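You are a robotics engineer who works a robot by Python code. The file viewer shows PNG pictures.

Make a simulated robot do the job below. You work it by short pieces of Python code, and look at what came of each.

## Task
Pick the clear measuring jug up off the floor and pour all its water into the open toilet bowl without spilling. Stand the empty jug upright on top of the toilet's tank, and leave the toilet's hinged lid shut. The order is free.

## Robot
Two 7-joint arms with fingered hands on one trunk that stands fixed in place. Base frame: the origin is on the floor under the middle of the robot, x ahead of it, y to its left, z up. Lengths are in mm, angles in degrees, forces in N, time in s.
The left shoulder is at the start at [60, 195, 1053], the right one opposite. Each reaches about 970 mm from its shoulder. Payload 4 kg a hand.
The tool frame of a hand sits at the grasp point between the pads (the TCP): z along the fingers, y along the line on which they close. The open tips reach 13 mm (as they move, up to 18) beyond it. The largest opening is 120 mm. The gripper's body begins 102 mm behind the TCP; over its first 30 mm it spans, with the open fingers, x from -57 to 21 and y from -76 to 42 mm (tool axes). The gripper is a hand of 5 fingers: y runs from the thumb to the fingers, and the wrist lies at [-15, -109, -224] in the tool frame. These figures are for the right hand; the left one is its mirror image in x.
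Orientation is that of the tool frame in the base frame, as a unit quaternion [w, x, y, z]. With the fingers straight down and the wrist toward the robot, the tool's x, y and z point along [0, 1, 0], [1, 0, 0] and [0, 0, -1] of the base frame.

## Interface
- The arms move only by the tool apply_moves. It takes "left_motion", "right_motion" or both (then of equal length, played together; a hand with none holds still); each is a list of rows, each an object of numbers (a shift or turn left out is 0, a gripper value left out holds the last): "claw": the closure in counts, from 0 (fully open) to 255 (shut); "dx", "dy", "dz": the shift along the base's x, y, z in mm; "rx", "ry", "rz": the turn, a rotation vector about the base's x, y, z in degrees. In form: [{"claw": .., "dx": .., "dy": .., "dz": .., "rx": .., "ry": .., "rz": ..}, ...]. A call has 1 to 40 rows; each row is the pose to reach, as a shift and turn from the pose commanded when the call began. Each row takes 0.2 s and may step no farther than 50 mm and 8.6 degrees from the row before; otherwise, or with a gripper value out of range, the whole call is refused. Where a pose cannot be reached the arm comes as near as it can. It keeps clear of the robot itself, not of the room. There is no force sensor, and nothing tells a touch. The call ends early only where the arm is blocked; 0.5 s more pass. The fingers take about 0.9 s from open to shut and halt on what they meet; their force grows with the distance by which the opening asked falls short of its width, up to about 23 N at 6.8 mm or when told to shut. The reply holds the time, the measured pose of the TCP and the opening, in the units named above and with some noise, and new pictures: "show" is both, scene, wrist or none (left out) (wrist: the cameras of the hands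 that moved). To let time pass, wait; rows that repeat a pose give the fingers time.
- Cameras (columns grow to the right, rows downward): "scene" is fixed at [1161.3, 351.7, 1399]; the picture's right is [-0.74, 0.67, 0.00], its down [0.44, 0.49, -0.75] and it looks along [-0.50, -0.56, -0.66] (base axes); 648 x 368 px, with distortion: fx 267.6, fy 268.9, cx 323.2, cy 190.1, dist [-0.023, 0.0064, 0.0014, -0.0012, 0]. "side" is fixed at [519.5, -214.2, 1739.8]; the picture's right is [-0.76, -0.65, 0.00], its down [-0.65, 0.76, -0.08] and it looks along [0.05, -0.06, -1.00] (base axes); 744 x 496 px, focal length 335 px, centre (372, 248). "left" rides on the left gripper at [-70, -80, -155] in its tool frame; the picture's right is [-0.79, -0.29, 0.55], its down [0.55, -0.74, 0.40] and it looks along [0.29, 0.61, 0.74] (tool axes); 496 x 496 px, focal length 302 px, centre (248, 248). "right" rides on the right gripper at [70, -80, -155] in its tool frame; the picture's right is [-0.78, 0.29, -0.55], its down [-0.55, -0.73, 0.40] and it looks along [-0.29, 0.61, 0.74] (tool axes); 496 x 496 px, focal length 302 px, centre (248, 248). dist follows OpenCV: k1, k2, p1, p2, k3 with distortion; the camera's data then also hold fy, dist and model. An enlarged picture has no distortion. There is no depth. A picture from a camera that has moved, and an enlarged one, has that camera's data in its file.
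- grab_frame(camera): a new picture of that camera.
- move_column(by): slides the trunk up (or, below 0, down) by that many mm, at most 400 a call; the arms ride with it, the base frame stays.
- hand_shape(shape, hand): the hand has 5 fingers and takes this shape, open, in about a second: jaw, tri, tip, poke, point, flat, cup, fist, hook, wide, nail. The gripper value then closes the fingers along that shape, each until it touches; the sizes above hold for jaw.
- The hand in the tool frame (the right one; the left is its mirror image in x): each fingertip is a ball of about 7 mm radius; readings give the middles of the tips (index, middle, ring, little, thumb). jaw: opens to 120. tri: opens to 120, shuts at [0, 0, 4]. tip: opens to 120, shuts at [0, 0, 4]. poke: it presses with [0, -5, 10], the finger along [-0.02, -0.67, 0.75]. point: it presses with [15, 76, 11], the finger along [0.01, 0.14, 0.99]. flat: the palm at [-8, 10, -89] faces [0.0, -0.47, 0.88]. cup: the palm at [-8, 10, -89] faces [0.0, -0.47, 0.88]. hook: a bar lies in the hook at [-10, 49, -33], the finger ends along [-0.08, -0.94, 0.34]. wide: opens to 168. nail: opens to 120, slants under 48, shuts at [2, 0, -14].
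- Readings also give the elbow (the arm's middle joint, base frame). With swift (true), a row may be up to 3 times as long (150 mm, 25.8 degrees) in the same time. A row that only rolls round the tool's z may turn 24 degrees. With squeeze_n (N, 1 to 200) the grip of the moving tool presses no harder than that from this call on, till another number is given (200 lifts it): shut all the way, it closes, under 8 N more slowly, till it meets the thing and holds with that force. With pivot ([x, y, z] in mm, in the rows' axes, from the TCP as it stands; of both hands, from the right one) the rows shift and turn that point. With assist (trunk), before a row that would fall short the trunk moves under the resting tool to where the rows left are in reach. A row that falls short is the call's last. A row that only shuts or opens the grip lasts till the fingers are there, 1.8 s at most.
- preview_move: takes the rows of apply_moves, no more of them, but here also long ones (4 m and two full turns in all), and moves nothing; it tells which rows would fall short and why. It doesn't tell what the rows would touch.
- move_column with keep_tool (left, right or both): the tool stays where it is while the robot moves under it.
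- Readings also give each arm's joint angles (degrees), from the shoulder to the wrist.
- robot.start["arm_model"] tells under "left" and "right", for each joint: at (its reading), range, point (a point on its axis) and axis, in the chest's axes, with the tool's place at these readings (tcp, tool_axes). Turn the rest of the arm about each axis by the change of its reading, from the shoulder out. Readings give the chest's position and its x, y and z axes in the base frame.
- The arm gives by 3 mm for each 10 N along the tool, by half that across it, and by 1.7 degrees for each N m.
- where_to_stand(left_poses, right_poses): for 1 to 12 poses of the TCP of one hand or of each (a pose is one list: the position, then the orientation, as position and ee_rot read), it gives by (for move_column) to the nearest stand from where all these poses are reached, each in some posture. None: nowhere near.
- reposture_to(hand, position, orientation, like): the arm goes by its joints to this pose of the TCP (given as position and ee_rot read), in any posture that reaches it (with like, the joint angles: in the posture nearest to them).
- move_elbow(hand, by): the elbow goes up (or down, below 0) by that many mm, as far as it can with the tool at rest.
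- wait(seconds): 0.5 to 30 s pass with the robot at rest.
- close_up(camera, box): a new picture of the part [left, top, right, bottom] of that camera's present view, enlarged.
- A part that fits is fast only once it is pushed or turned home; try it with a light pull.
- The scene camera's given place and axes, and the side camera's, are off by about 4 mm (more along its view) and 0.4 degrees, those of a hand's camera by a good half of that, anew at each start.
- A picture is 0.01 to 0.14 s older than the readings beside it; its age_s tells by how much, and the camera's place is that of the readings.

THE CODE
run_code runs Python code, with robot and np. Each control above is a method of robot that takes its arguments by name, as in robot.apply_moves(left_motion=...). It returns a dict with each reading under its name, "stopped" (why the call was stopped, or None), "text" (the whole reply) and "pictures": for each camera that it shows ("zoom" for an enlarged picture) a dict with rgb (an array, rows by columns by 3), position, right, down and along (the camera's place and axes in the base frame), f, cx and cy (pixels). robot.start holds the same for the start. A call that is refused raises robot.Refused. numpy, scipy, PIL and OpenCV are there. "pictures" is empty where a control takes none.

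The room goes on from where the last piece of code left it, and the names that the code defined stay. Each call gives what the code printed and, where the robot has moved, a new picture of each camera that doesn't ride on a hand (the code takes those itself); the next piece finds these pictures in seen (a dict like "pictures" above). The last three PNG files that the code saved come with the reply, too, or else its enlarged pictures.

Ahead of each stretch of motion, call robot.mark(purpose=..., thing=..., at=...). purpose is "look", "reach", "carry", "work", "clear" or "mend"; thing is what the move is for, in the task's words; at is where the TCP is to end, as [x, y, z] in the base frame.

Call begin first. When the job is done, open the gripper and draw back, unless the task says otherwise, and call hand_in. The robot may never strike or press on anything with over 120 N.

Request:
begin()

```text
The code runs in /workdir/runs/start0.
time_s: 0.0
left_position: [676.3, 39.7, 1077.3]
left_ee_rot: [0.0, 0.707, 0.707, 0.0]
left_grip_width: 119.5
left_shape: jaw
left_fingertips: [[-6.0, 67.2, 4.7], [10.7, 66.8, 5.1], [27.9, 67.9, 0.2], [43.2, 68.8, -17.3], [0.1, -67.1, 1.6]]
left_joint angles: [-17.5, 28.1, 12.8, 93.5, -57.5, 46.0, 57.8]
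left_elbow: [247.1, 231.1, 1352.0]
right_position: [491.5, -457.9, 1056.2]
right_ee_rot: [-0.001, 0.708, 0.707, 0.0]
right_grip_width: 119.8
right_shape: jaw
right_fingertips: [[7.2, 67.9, 4.4], [-10.7, 67.2, 4.6], [-28.0, 68.4, -0.4], [-43.3, 69.2, -17.8], [0.0, -68.1, 1.8]]
right_joint angles: [9.9, -4.7, -9.2, 109.2, -7.2, 34.4, -21.7]
right_elbow: [68.0, -324.8, 1387.1]
trunk travel left (down, up): [-475.0, 115.0]
chest position: [1.8, -0.0, 1052.8]
chest axes: [[1.0, 0.0002, -0.0016], [-0.0002, 1.0, 0.0008], [0.0016, -0.0008, 1.0]]
at 0 s; pictures: scene, side
```

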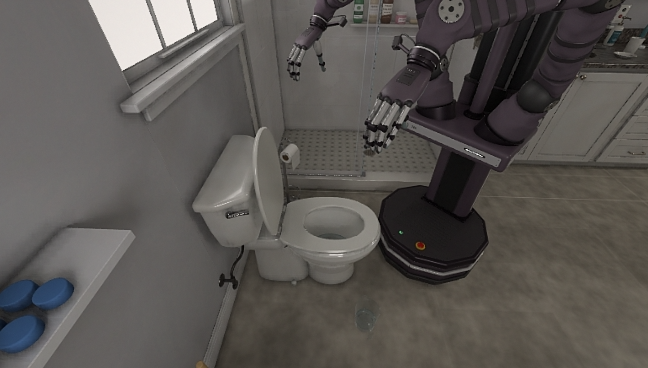

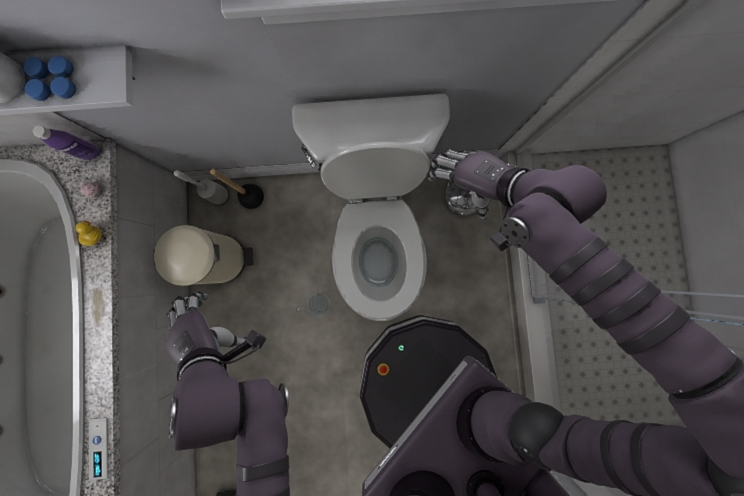

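```python
import numpy as np, json
from PIL import Image
print(robot.start.keys())
print(json.dumps(robot.start['arm_model'],default=lambda o:o.tolist() if hasattr(o,'tolist') else str(o)))
for c,p in robot.start['pictures'].items():
    print(c,{k:v for k,v in p.items() if k!='rgb'})
z1=robot.close_up(camera='scene',box=[335,285,395,345])
z2=robot.close_up(camera='side',box=[285,273,345,333])
for i,z in enumerate([z1,z2]):
    p=z['pictures']['zoom']; print(p['rgb'].shape,{k:v for k,v in p.items() if k!='rgb'})
    Image.fromarray(p['rgb']).save(f'z{i}.png')
```

```text
dict_keys(['stopped', 'text', 'time_s', 'left_position', 'left_ee_rot', 'left_grip_width', 'left_shape', 'left_fingertips', 'left_joint angles', 'left_elbow', 'right_position', 'right_ee_rot', 'right_grip_width', 'right_shape', 'right_fingertips', 'right_joint angles', 'right_elbow', 'trunk travel left (down, up)', 'chest position', 'chest axes', 'pictures', 'arm_model'])
{"left": {"at": [-17.53, 28.09, 12.85, 93.54, -57.46, 46.03, 57.84], "range": [[-129.0, 129.0], [-84.0, 118.0], [-147.0, 147.0], [2.0, 147.0], [-164.0, 164.0], [-115.0, 115.0], [-172.0, 172.0]], "point": [[58.5, 138.4, -155.8], [58.3, 195.5, 0.2], [105.6, 213.5, 93.0], [244.4, 232.8, 299.4], [345.0, 168.8, 295.4], [563.0, 56.8, 251.2], [605.3, 56.7, 195.4]], "axis": [[-0.0015, 0.3437, 0.9391], [0.3017, 0.8955, -0.3272], [-0.4476, -0.17, -0.8779], [0.4813, 0.7816, -0.3968], [-0.7246, 0.6095, 0.3216], [0.6747, 0.5323, 0.5113], [-0.6041, 0.0003, 0.7969]], "slides": [false, false, false, false, false, false, false], "tcp": [672.3, 41.7, 27.8], "tool_axes": [[0.0002, 1.0, -0.0002], [1.0, -0.0002, 0.0029], [0.0029, -0.0002, -1.0]]}, "right": {"at": [9.94, -4.73, -9.19, 109.19, -7.25, 34.36, -21.73], "range": [[-129.0, 129.0], [-84.0, 118.0],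 [-147.0, 147.0], [2.0, 147.0], [-164.0, 164.0], [-115.0, 115.0], [-172.0, 172.0]], "point": [[58.5, -136.9, -155.6], [58.3, -193.7, 0.5], [49.5, -228.4, 100.0], [64.6, -321.8, 330.9], [177.0, -361.2, 325.3], [378.3, -471.8, 228.7], [420.5, -471.8, 172.9]], "axis": [[0.0015, 0.3421, -0.9397], [0.1721, 0.9255, 0.3373], [-0.0828, -0.3276, 0.9412], [0.3267, 0.8833, 0.3362], [0.9164, -0.209, -0.3414], [0.2949, 0.9292, 0.2227], [0.6036, -0.0005, -0.7973]], "slides": [false, false, false, false, false, false, false], "tcp": [487.4, -456.9, 5.3], "tool_axes": [[-0.0003, 1.0, -0.0008], [1.0, 0.0003, 0.0023], [0.0023, -0.0008, -1.0]]}}
scene {'position': array([1161.3,  351.7, 1399. ]), 'right': array([-0.7423,  0.6701,  0.    ]), 'down': array([ 0.4435,  0.4913, -0.7496]), 'along': array([-0.5023, -0.5564, -0.6619]), 'f': 267.6, 'cx': 323.2, 'cy': 190.1, 'fy': 268.9, 'dist': array([-0.023 ,  0.0064,  0.0014, -0.0012,  0.    ]), 'model': 'radial', 'age_s': 0.073}
right {'position': array([ 411.4, -389.2, 1209.9]), 'right': array([ 0.293 , -0.7848,  0.5462]), 'down': array([-0.7347, -0.5503, -0.3967]), 'along': array([ 0.612 , -0.2849, -0.7378]), 'f': 301.6, 'cx': 248.0, 'cy': 248.0, 'age_s': 0.028}
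left {'position': array([ 596.2,  -31.5, 1232.1]), 'right': array([-0.2909, -0.7833, -0.5495]), 'down': array([-0.7348,  0.5507, -0.396 ]), 'along': array([ 0.6127,  0.2885, -0.7357]), 'f': 301.6, 'cx': 248.0, 'cy': 248.0, 'age_s': 0.02}
side {'position': array([ 519.5, -214.2, 1739.8]), 'right': array([-0.7599, -0.65  ,  0.    ]), 'down': array([-0.6481,  0.7577, -0.0766]), 'along': array([ 0.0498, -0.0582, -0.9971]), 'f': 334.6, 'cx': 372.0, 'cy': 248.0, 'age_s': 0.066}
(372, 648, 3) {'position': array([1161.3,  351.7, 1399. ]), 'right': array([-0.7423,  0.6701,  0.    ]), 'down': array([ 0.4435,  0.4913, -0.7496]), 'along': array([-0.5023, -0.5564, -0.6619]), 'f': 1643.1, 'cx': 65.0, 'cy': -580.6, 'age_s': 0.073}
(496, 744, 3) {'position': array([ 519.5, -214.2, 1739.8]), 'right': array([-0.7599, -0.65  ,  0.    ]), 'down': array([-0.6481,  0.7577, -0.0766]), 'along': array([ 0.0498, -0.0582, -0.9971]), 'f': 2766.0, 'cx': 843.2, 'cy': -206.7, 'age_s': 0.066}
at 0 s; pictures: z0.png, z1.png
```

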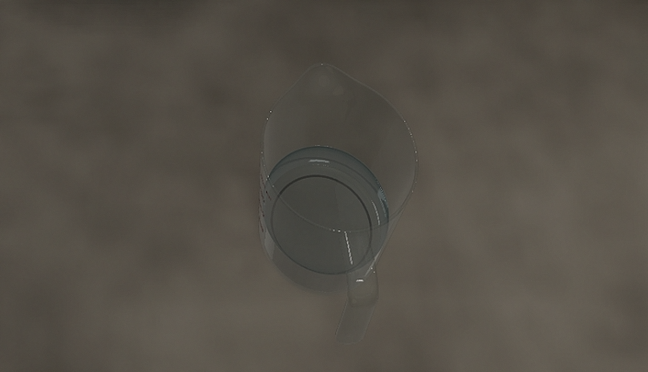

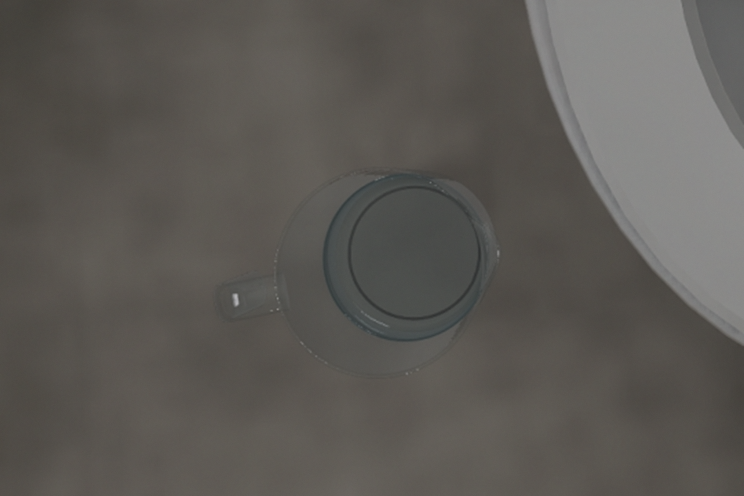

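```python
import cv2
from scipy.spatial.transform import Rotation as Rot
def ray(p,u,v):
    if p.get('dist') is not None and np.any(p.get('dist')):
        K=np.array([[p['f'],0,p['cx']],[0,p.get('fy',p['f']),p['cy']],[0,0,1]])
        x,y=cv2.undistortPoints(np.array([[[u,v]]],float),K,np.array(p['dist']))[0,0]
    else:
        x=(u-p['cx'])/p['f']; y=(v-p['cy'])/p.get('fy',p['f'])
    d=x*np.array(p['right'])+y*np.array(p['down'])+np.array(p['along'])
    return np.array(p['position'],float),d/np.linalg.norm(d)
def onz(p,u,v,z):
    o,d=ray(p,u,v); return o+d*(z-o[2])/d[2]
def tri(*obs):
    A=np.zeros((3,3));b=np.zeros(3);rs=[]
    for p,u,v in obs:
        o,d=ray(p,u,v);M=np.eye(3)-np.outer(d,d);A+=M;b+=M@o;rs.append((o,M))
    X=np.linalg.solve(A,b)
    return X,[round(float(np.linalg.norm(M@(X-o))),1) for o,M in rs]
def proj(p,X):
    X=np.atleast_2d(np.array(X,float))-np.array(p['position'])
    x=X@np.array(p['right']);y=X@np.array(p['down']);z=X@np.array(p['along'])
    x=x/z;y=y/z
    if p.get('dist') is not None and np.any(p.get('dist')):
        k1,k2,p1,p2,k3=p['dist'];r2=x*x+y*y;k=1+k1*r2+k2*r2**2+k3*r2**3
        x,y=x*k+2*p1*x*y+p2*(r2+2*x*x),y*k+p1*(r2+2*y*y)+2*p2*x*y
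    return np.stack([p['cx']+p['f']*x,p['cy']+p.get('fy',p['f'])*y],1)
def enh(rgb,lo=1,hi=99.5,s=1):
    a=rgb.astype(float);l,h=np.percentile(a,lo),np.percentile(a,hi)
    a=np.clip((a-l)/(h-l),0,1)*255
    a=a.astype(np.uint8)
    if s!=1: a=cv2.resize(a,None,fx=s,fy=s,interpolation=cv2.INTER_CUBIC)
    return a
def zoom(cam,box): return robot.close_up(camera=cam,box=box)['pictures']['zoom']
def save(a,n): Image.fromarray(a).save(n)
J1=z1['pictures']['zoom'];J2=z2['pictures']['zoom']
save(enh(J1['rgb'],s=2),'a.png');save(enh(J2['rgb'],s=2),'b.png')
T1=zoom('scene',[170,110,410,300])
save(enh(T1['rgb'],s=2),'c.png')
np.set_printoptions(precision=1,suppress=True)
```

```text
at 0 s; pictures: a.png, b.png, c.png
```

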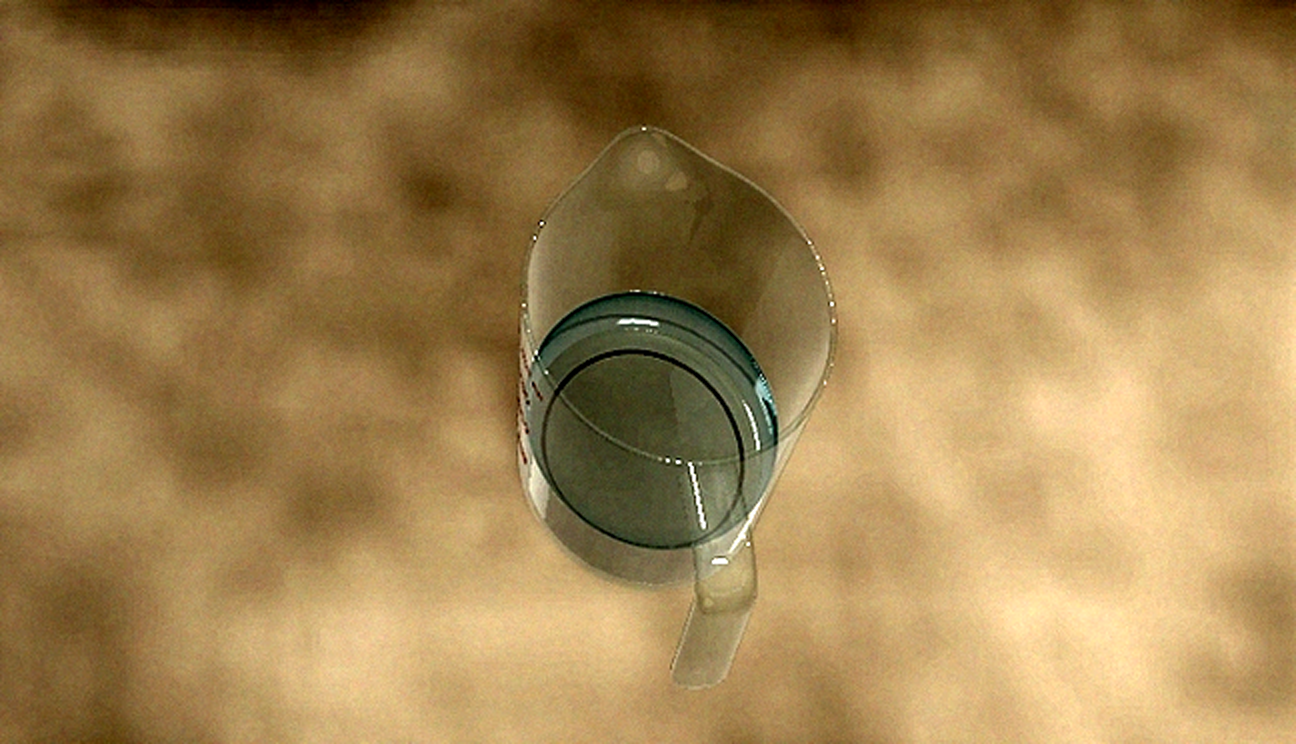

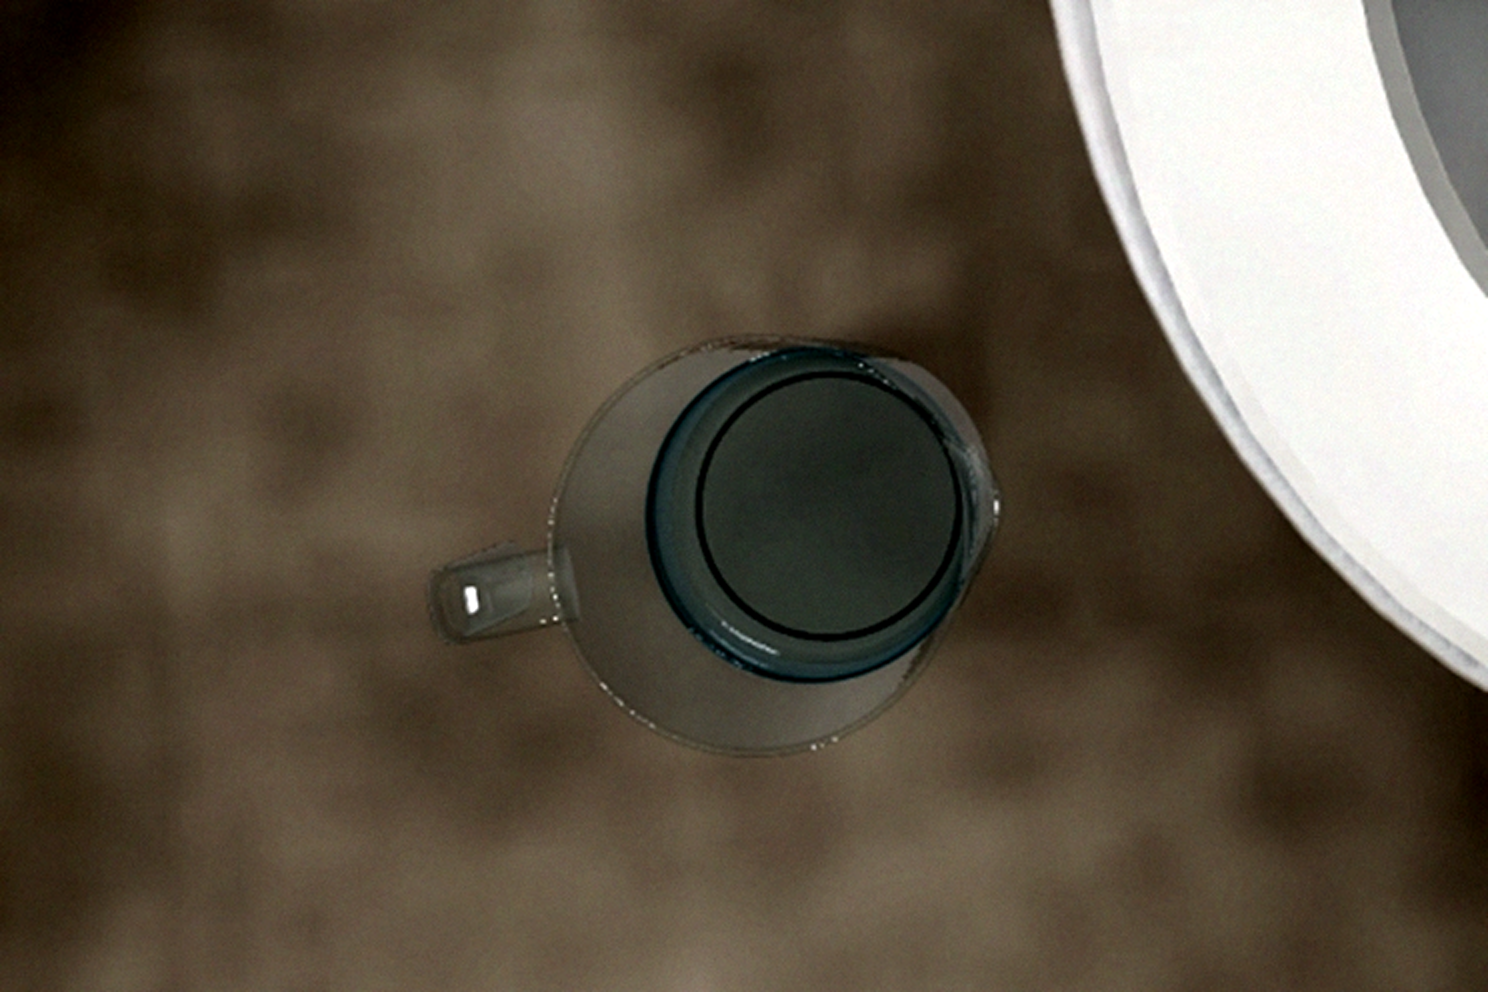

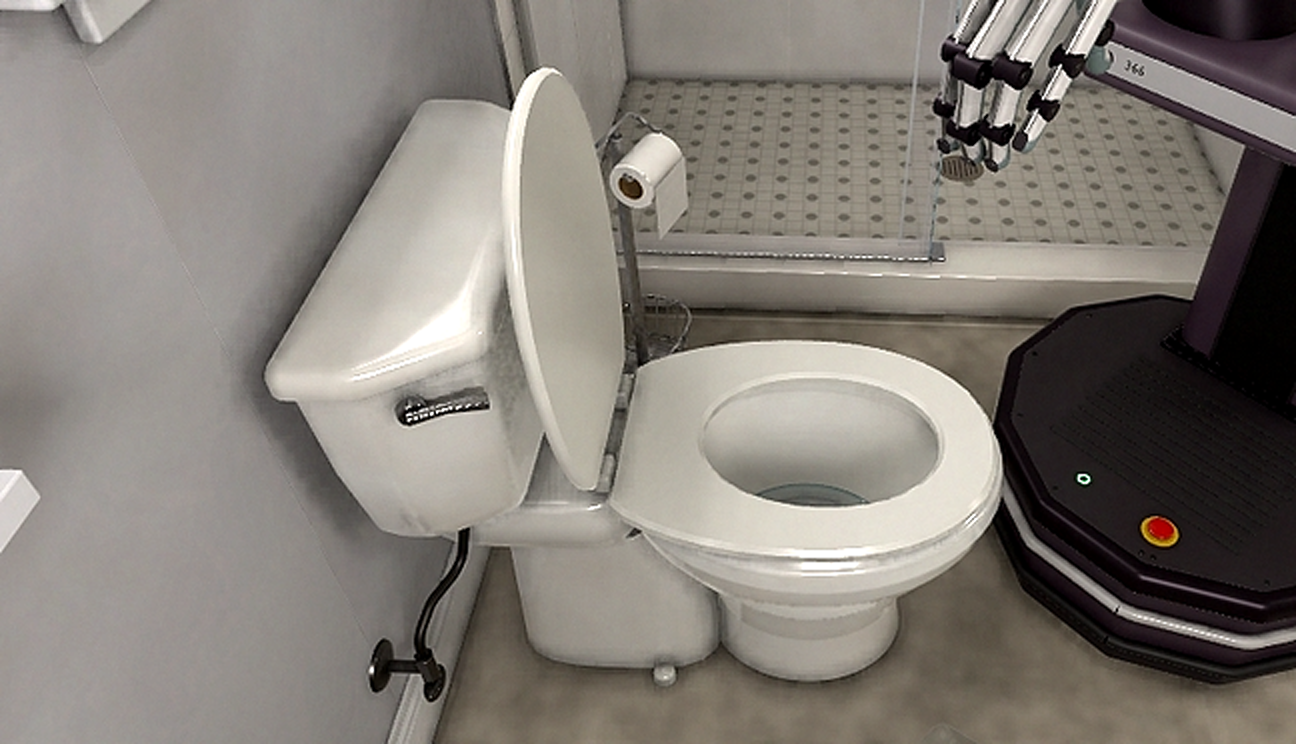

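```python
print('spout',tri((J1,645/2,127/2),(J2,998/2,505/2)))
print('bottom ring ctr',tri((J1,643/2,450/2),(J2,829/2,506/2)))
print('water ctr',tri((J1,655/2,421/2),(J2,812/2,514/2)))
print('handle glint',tri((J1,722/2,590/2),(J2,450/2,603/2)))
print('handle root',tri((J1,722/2,505/2),(J2,570/2,583/2)))
T2=zoom('side',[270,80,490,330]);save(enh(T2['rgb'],s=2),'a.png')
for c in ['left','right']:
    g=robot.grab_frame(camera=c)['pictures'][c]; save(enh(g['rgb'],s=2),c+'.png')
```

```text
spout (array([579.3,  16.7, 153. ]), [3.2, 3.2])
bottom ring ctr (array([622.9,  70.9,  20. ]), [2.3, 2.3])
water ctr (array([622.9,  71.9,  49.4]), [1.3, 1.3])
handle glint (array([681.1, 145. , 127.5]), [2.1, 2.1])
handle root (array([657.4, 122.1, 120.4]), [0.9, 0.9])
at 0 s; pictures: a.png, left.png, right.png
```

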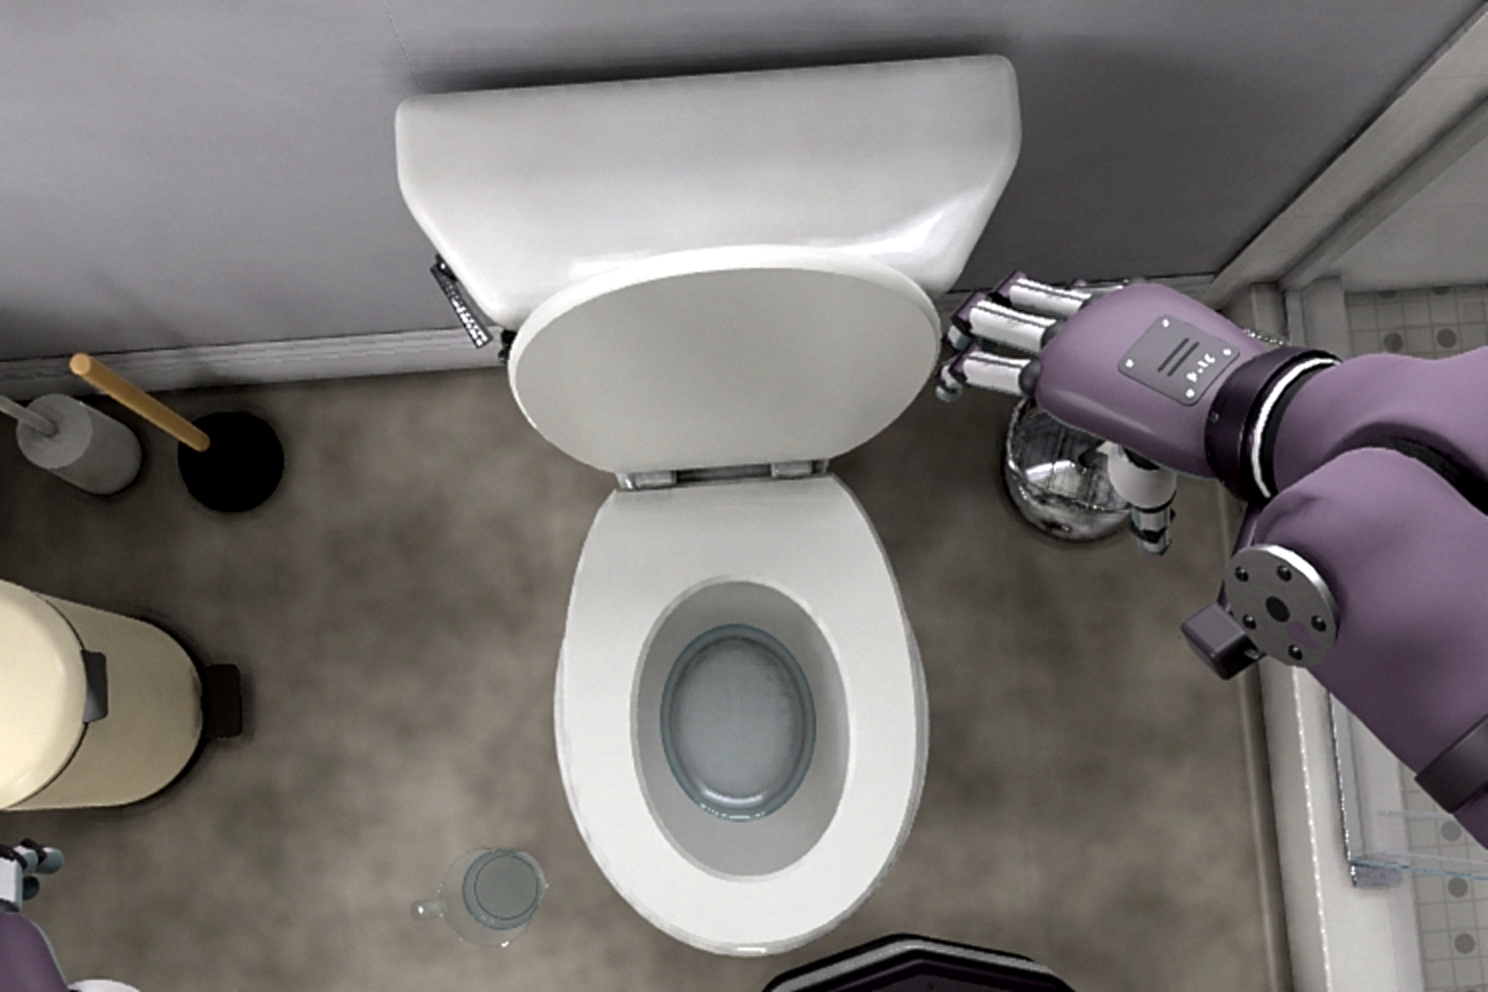

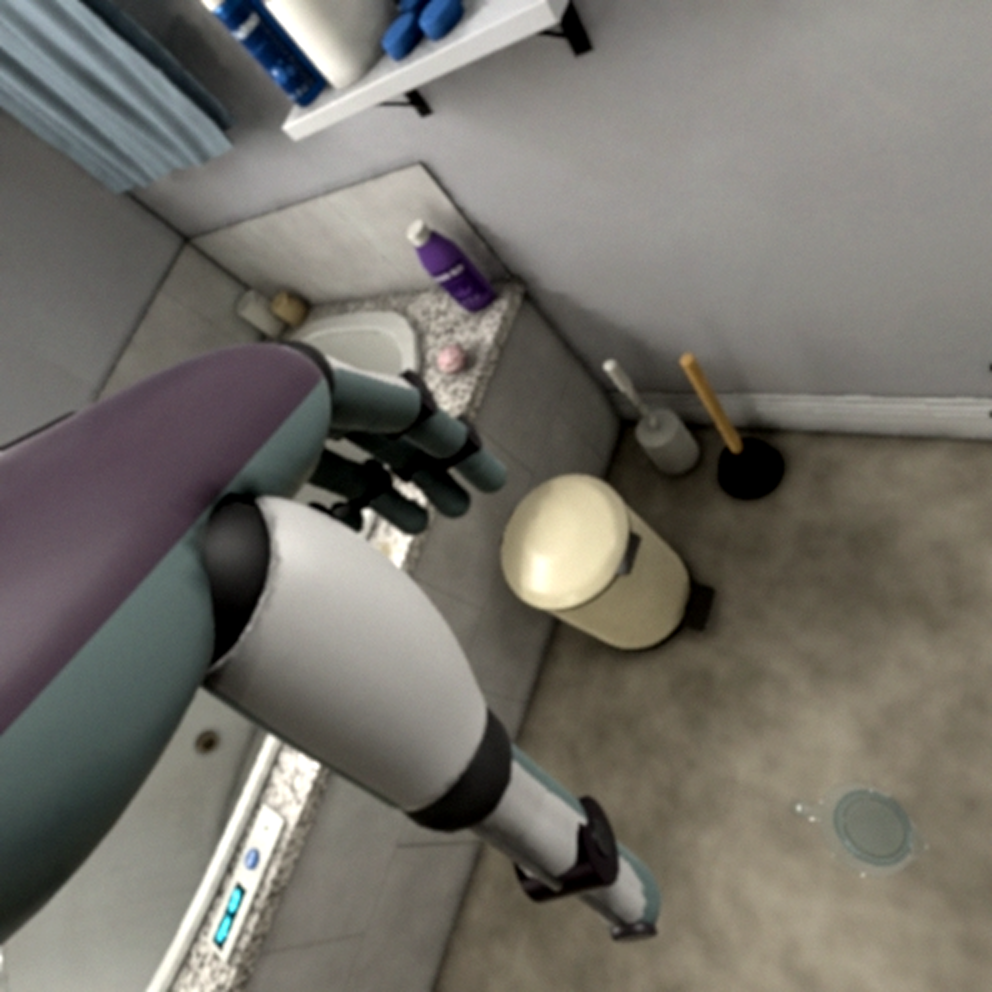

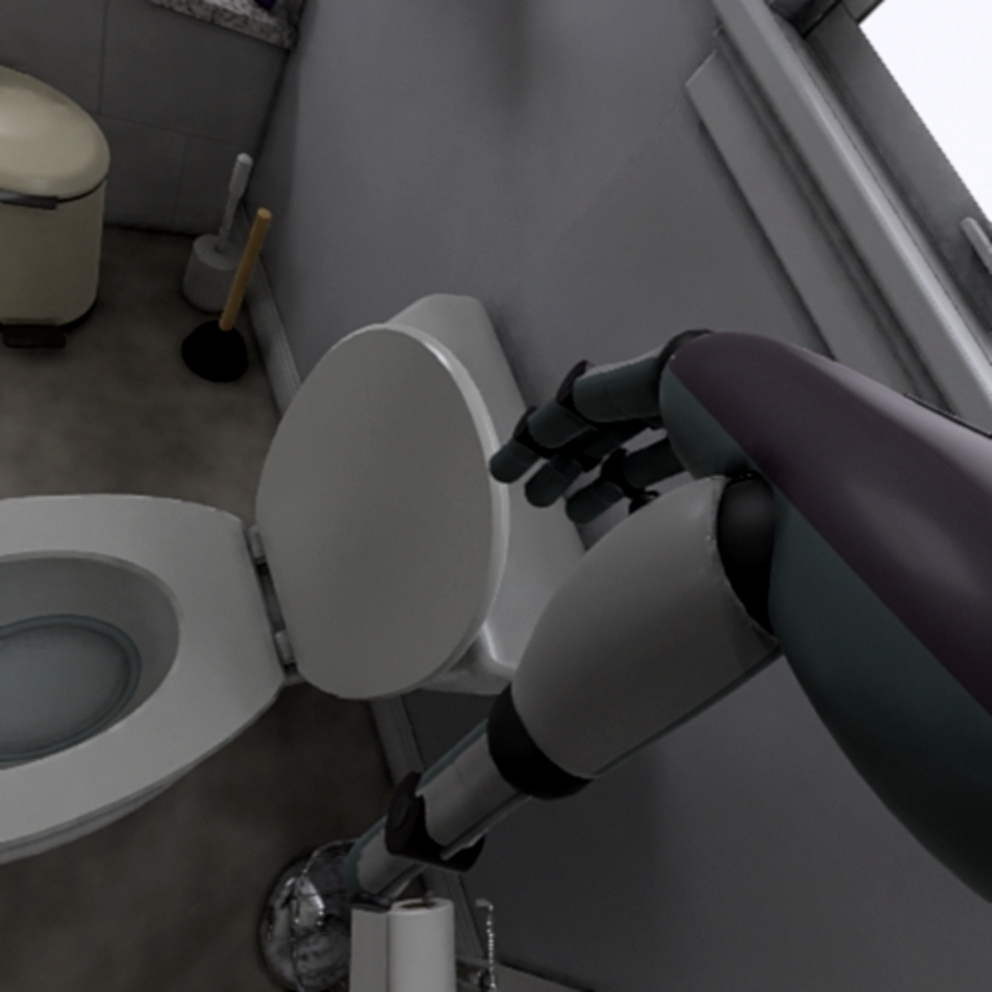

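```python
GR=robot.grab_frame(camera='right')['pictures']['right'];GL=robot.grab_frame(camera='left')['pictures']['left']
h=lambda p,u,v:(p,u/2,v/2)
print('hinge L seat corner',tri(h(T1,610,497),h(T2,617,490),h(GR,243,520)))
print('hinge R seat corner',tri(h(T1,637,368),h(T2,833,474),h(GR,287,683)))
print('hinge L',tri(h(T1,607,472),h(T2,655,479),h(GR,256,544)))
print('hinge R',tri(h(T1,624,390),h(T2,792,470),h(GR,284,648)))
print('hole back',tri(h(T1,700,437),h(T2,731,575),h(GR,180,622)))
print('hole front',tri(h(T1,943,440),h(T2,745,883)))
print('seat front',tri(h(T1,998,450),h(T2,752,947)))
print('lid top',tri(h(T1,530,100),h(T2,728,255),h(GR,470,385)))
print('tank BL',tri(h(T1,270,370),h(T2,403,103),h(GR,470,298)))
print('tank BR',tri(h(T1,428,101),h(T2,1003,58)))
R1=zoom('right',[100,130,320,350]);save(enh(R1['rgb'],s=2),'a.png')
L1=zoom('left',[385,365,485,465]);save(enh(L1['rgb'],s=2),'b.png')
S1=zoom('scene',[180,115,310,260]);save(enh(S1['rgb'],s=2),'c.png')
```

```text
hinge L seat corner (array([ 780.4, -368.3,  412.6]), [1.2, 5.5, 4.6])
hinge R seat corner (array([ 624.3, -525.6,  409.7]), [2.1, 6.1, 4.2])
hinge L (array([ 759.9, -401.2,  413.2]), [2.5, 6.5, 4.2])
hinge R (array([ 660.4, -501.7,  409.8]), [4.2, 7.4, 3.3])
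hole back (array([ 634.3, -379.1,  399. ]), [1.7, 3.5, 1.9])
hole front (array([ 425. , -153.3,  424.4]), [4.3, 4.3])
seat front (array([ 375.9, -107. ,  407.6]), [1.4, 1.4])
lid top (array([ 739.3, -466.2,  894.1]), [6.1, 13.5, 11.1])
tank BL (array([1046. , -449. ,  736.5]), [6.9, 5.1, 7.1])
tank BR (array([ 711.6, -789.4,  736.5]), [4.8, 4.8])
at 0 s; pictures: a.png, b.png, c.png
```

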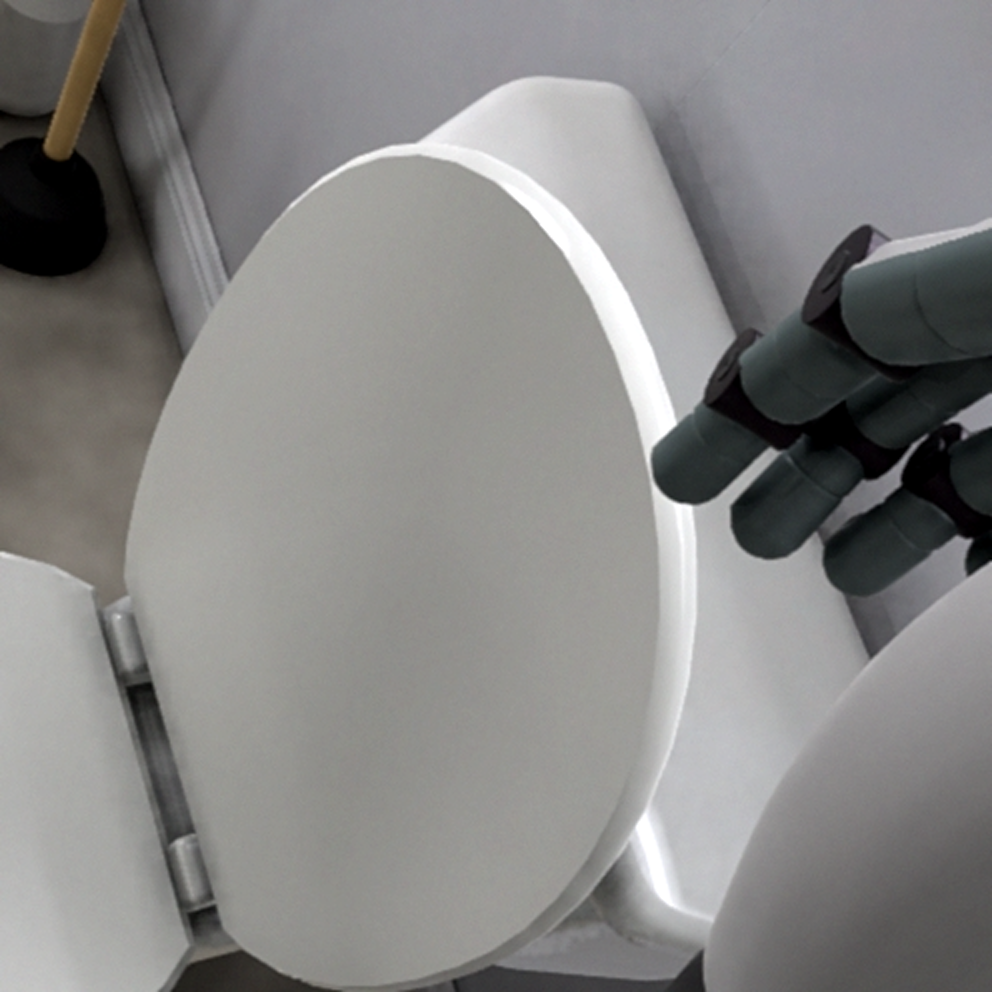

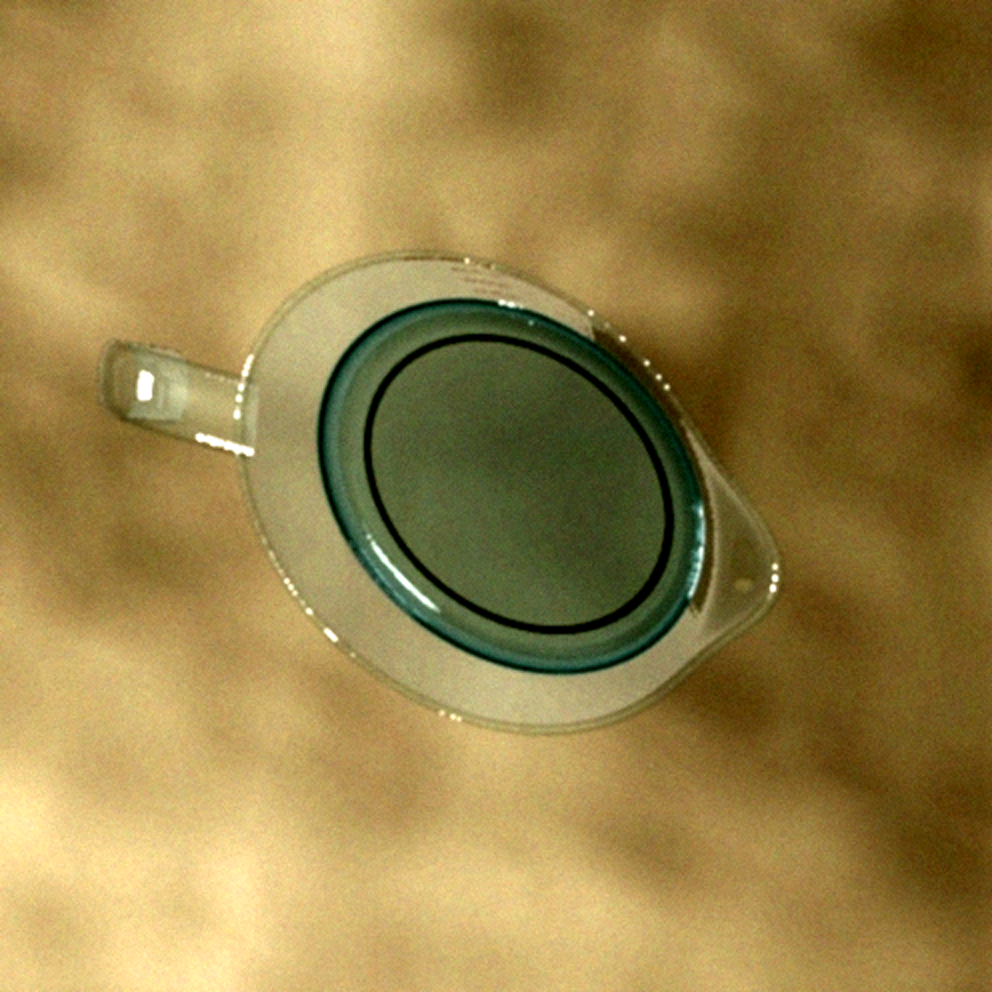

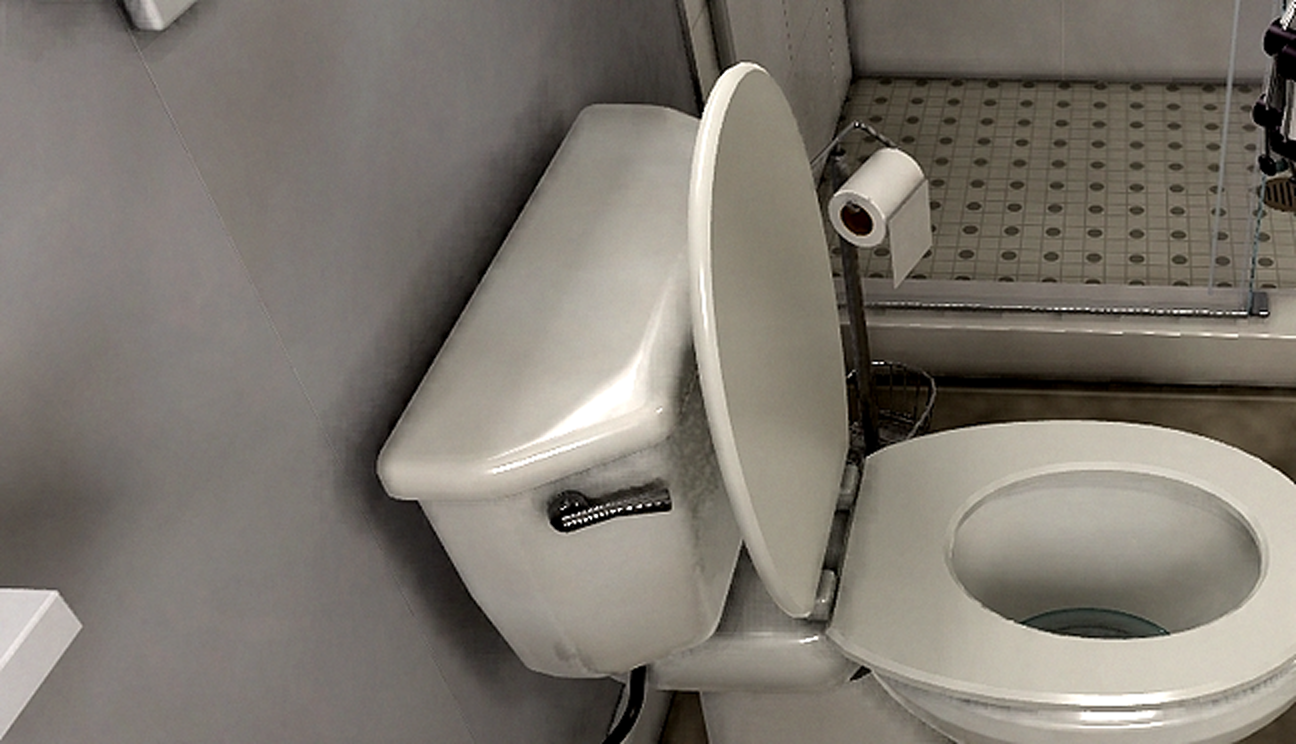

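```python
from scipy.optimize import least_squares
print('spout',tri(h(J1,645,127),h(J2,998,505),h(L1,778,585)))
print('ring',tri(h(J1,643,450),h(J2,829,506),h(L1,518,483)))
print('water',tri(h(J1,655,421),h(J2,812,514),h(L1,512,486)))
def fitc(obs,z0):
    def f(q):
        r=[]
        for i,(p,pts) in enumerate(obs):
            for u,v in pts:
                X=onz(p,u/2,v/2,q[2]); r.append(np.hypot(X[0]-q[0],X[1]-q[1])-q[3])
        return r
    s=least_squares(f,[622,71,z0,55]);return s.x,np.std(s.fun)
rim=[(J1,[(523,300),(535,365),(580,425),(680,463),(760,448),(815,400),(835,320),(818,260),(528,260)]),
(J2,[(550,540),(570,455),(640,378),(750,335),(605,688),(680,740),(760,757),(830,742),(900,685)]),
(L1,[(240,440),(250,360),(310,283),(420,250),(520,277),(600,322),(285,580),(335,640),(445,715),(545,735),(620,720)])]
print(fitc(rim,150))
wat=[(J1,[(640,291),(545,340),(760,385),(777,440),(700,310),(745,520)]),(J2,[(646,510),(810,346),(810,684),(700,640),(690,400),(920,635)]),(L1,[(318,440),(465,298),(560,674),(705,540),(400,600),(640,380)])]
print(fitc(wat,50))
for z in [140,150]:
  for p,pts in rim:
    P=np.array([onz(p,u/2,v/2,z) for u,v in pts])
    s=least_squares(lambda q:np.hypot(P[:,0]-q[0],P[:,1]-q[1])-q[2],[622,71,55]);print(z,s.x)
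print('handle outer',[onz(L1,u/2,v/2,125) for u,v in [(103,345),(105,412),(250,380),(250,453)]],[onz(J2,u/2,v/2,125) for u,v in [(432,572),(447,642),(560,548),(562,620)]])
J3=zoom('scene',[350,298,382,342]);save(enh(J3['rgb'],s=2),'a.png')
```

```text
spout (array([578.1,  13.8, 150. ]), [1.8, 5.8, 5.3])
ring (array([621.8,  67.8,  15.9]), [1.1, 5.5, 6.0])
water (array([621.5,  68.4,  44.6]), [1.5, 5.4, 6.8])
(array([622.2,  67.3, 145.3,  59.6]), np.float64(2.9529197049177185))
(array([622.4,  67.1,  44. ,  51.2]), np.float64(3.393284538671087))
140 [620.9  66.8  59.5]
140 [623.   74.8  59. ]
140 [621.9  63.4  59.3]
150 [625.2  69.   59.1]
150 [622.4  73.   58.6]
150 [621.7  62.5  58.7]
handle outer [array([689. , 136.7, 125. ]), array([673.1, 146.2, 125. ]), array([666.1, 103.7, 125. ]), array([649.6, 114.6, 125. ])] [array([689.9, 143.9, 125. ]), array([673.4, 156.1, 125. ]), array([666.4, 114.7, 125. ]), array([652.3, 129.8, 125. ])]
at 0 s; pictures: a.png
```

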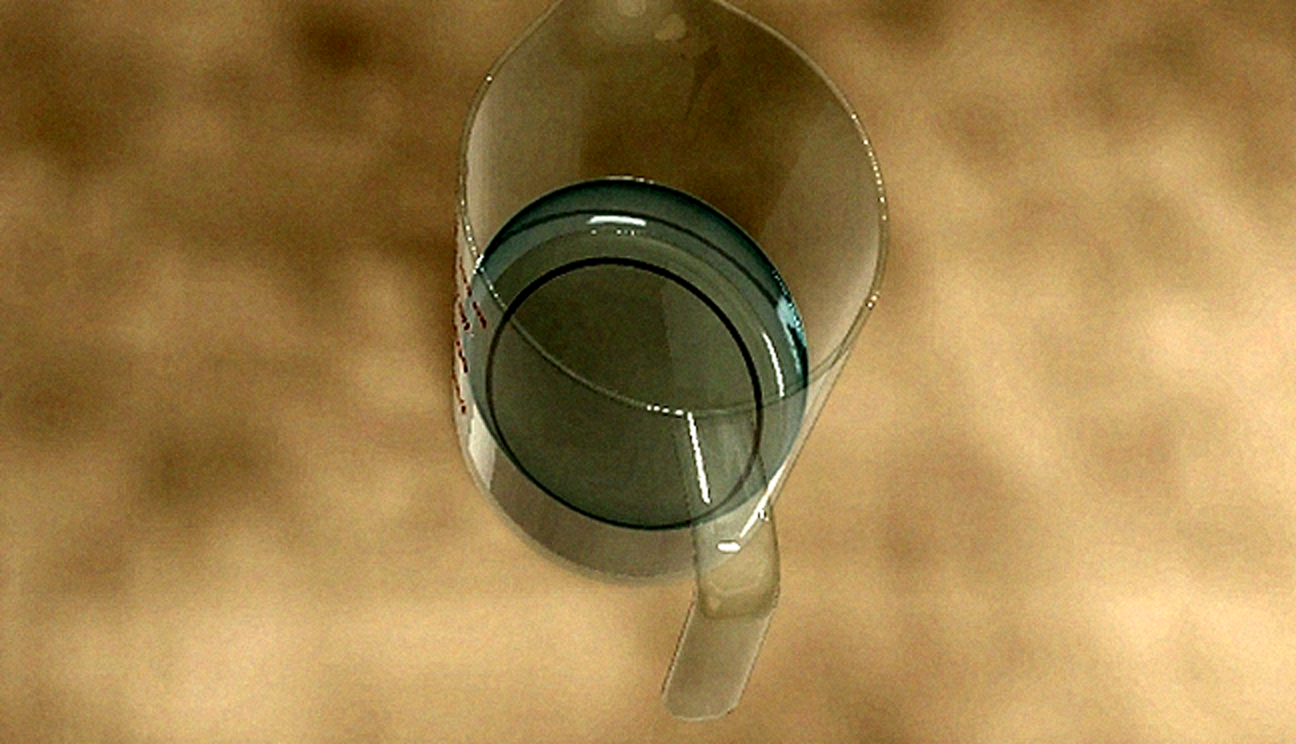

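```python
H1=zoom('scene',[270,10,350,90]);save(enh(H1['rgb'],s=2),'a.png')
H2=zoom('side',[420,130,520,230]);save(enh(H2['rgb'],s=2),'b.png')
W=zoom('scene',[90,0,330,150]);save(enh(W['rgb'],s=2),'c.png')
def q2R(q): return Rot.from_quat([q[1],q[2],q[3],q[0]])
def R2q(R):
    x,y,z,w=R.as_quat();return [float(w),float(x),float(y),float(z)]
P0=np.array(robot.start['right_position']);R0=q2R(robot.start['right_ee_rot'])
def intool(p,u,v,x,P=P0,R=R0):
    o,d=ray(p,u,v);o=R.inv().apply(o-P);d=R.inv().apply(d);return o+d*(x-o[0])/d[0]
for n,u,v,x in [('tip',507,463,7),('dip',540,432,8),('pip',590,395,10),('mcp',685,375,12),('tip in',525,475,7),('dip in',555,450,8),('pip in',600,422,10),('prox in',665,415,12),('palm',690,470,12)]:
    print(n,intool(GR,u/2,v/2,x))
print(proj(GR,P0+R0.apply([0,-68,2]))*2, proj(GR,P0+R0.apply([7,68,4]))*2)
```

```text
tip [ 7.  70.9  8.3]
dip [  8.   72.3 -13.2]
pip [ 10.   65.7 -44.3]
mcp [ 12.   34.9 -87.8]
tip in [  7.   52.6 -11.7]
dip in [  8.   52.4 -29.3]
pip in [ 10.   45.4 -54.5]
prox in [ 12.   24.4 -83.6]
palm [ 12.    1.4 -93.4]
[[378.5 881.5]] [[511.3 463.2]]
at 0 s; pictures: a.png, b.png, c.png
```

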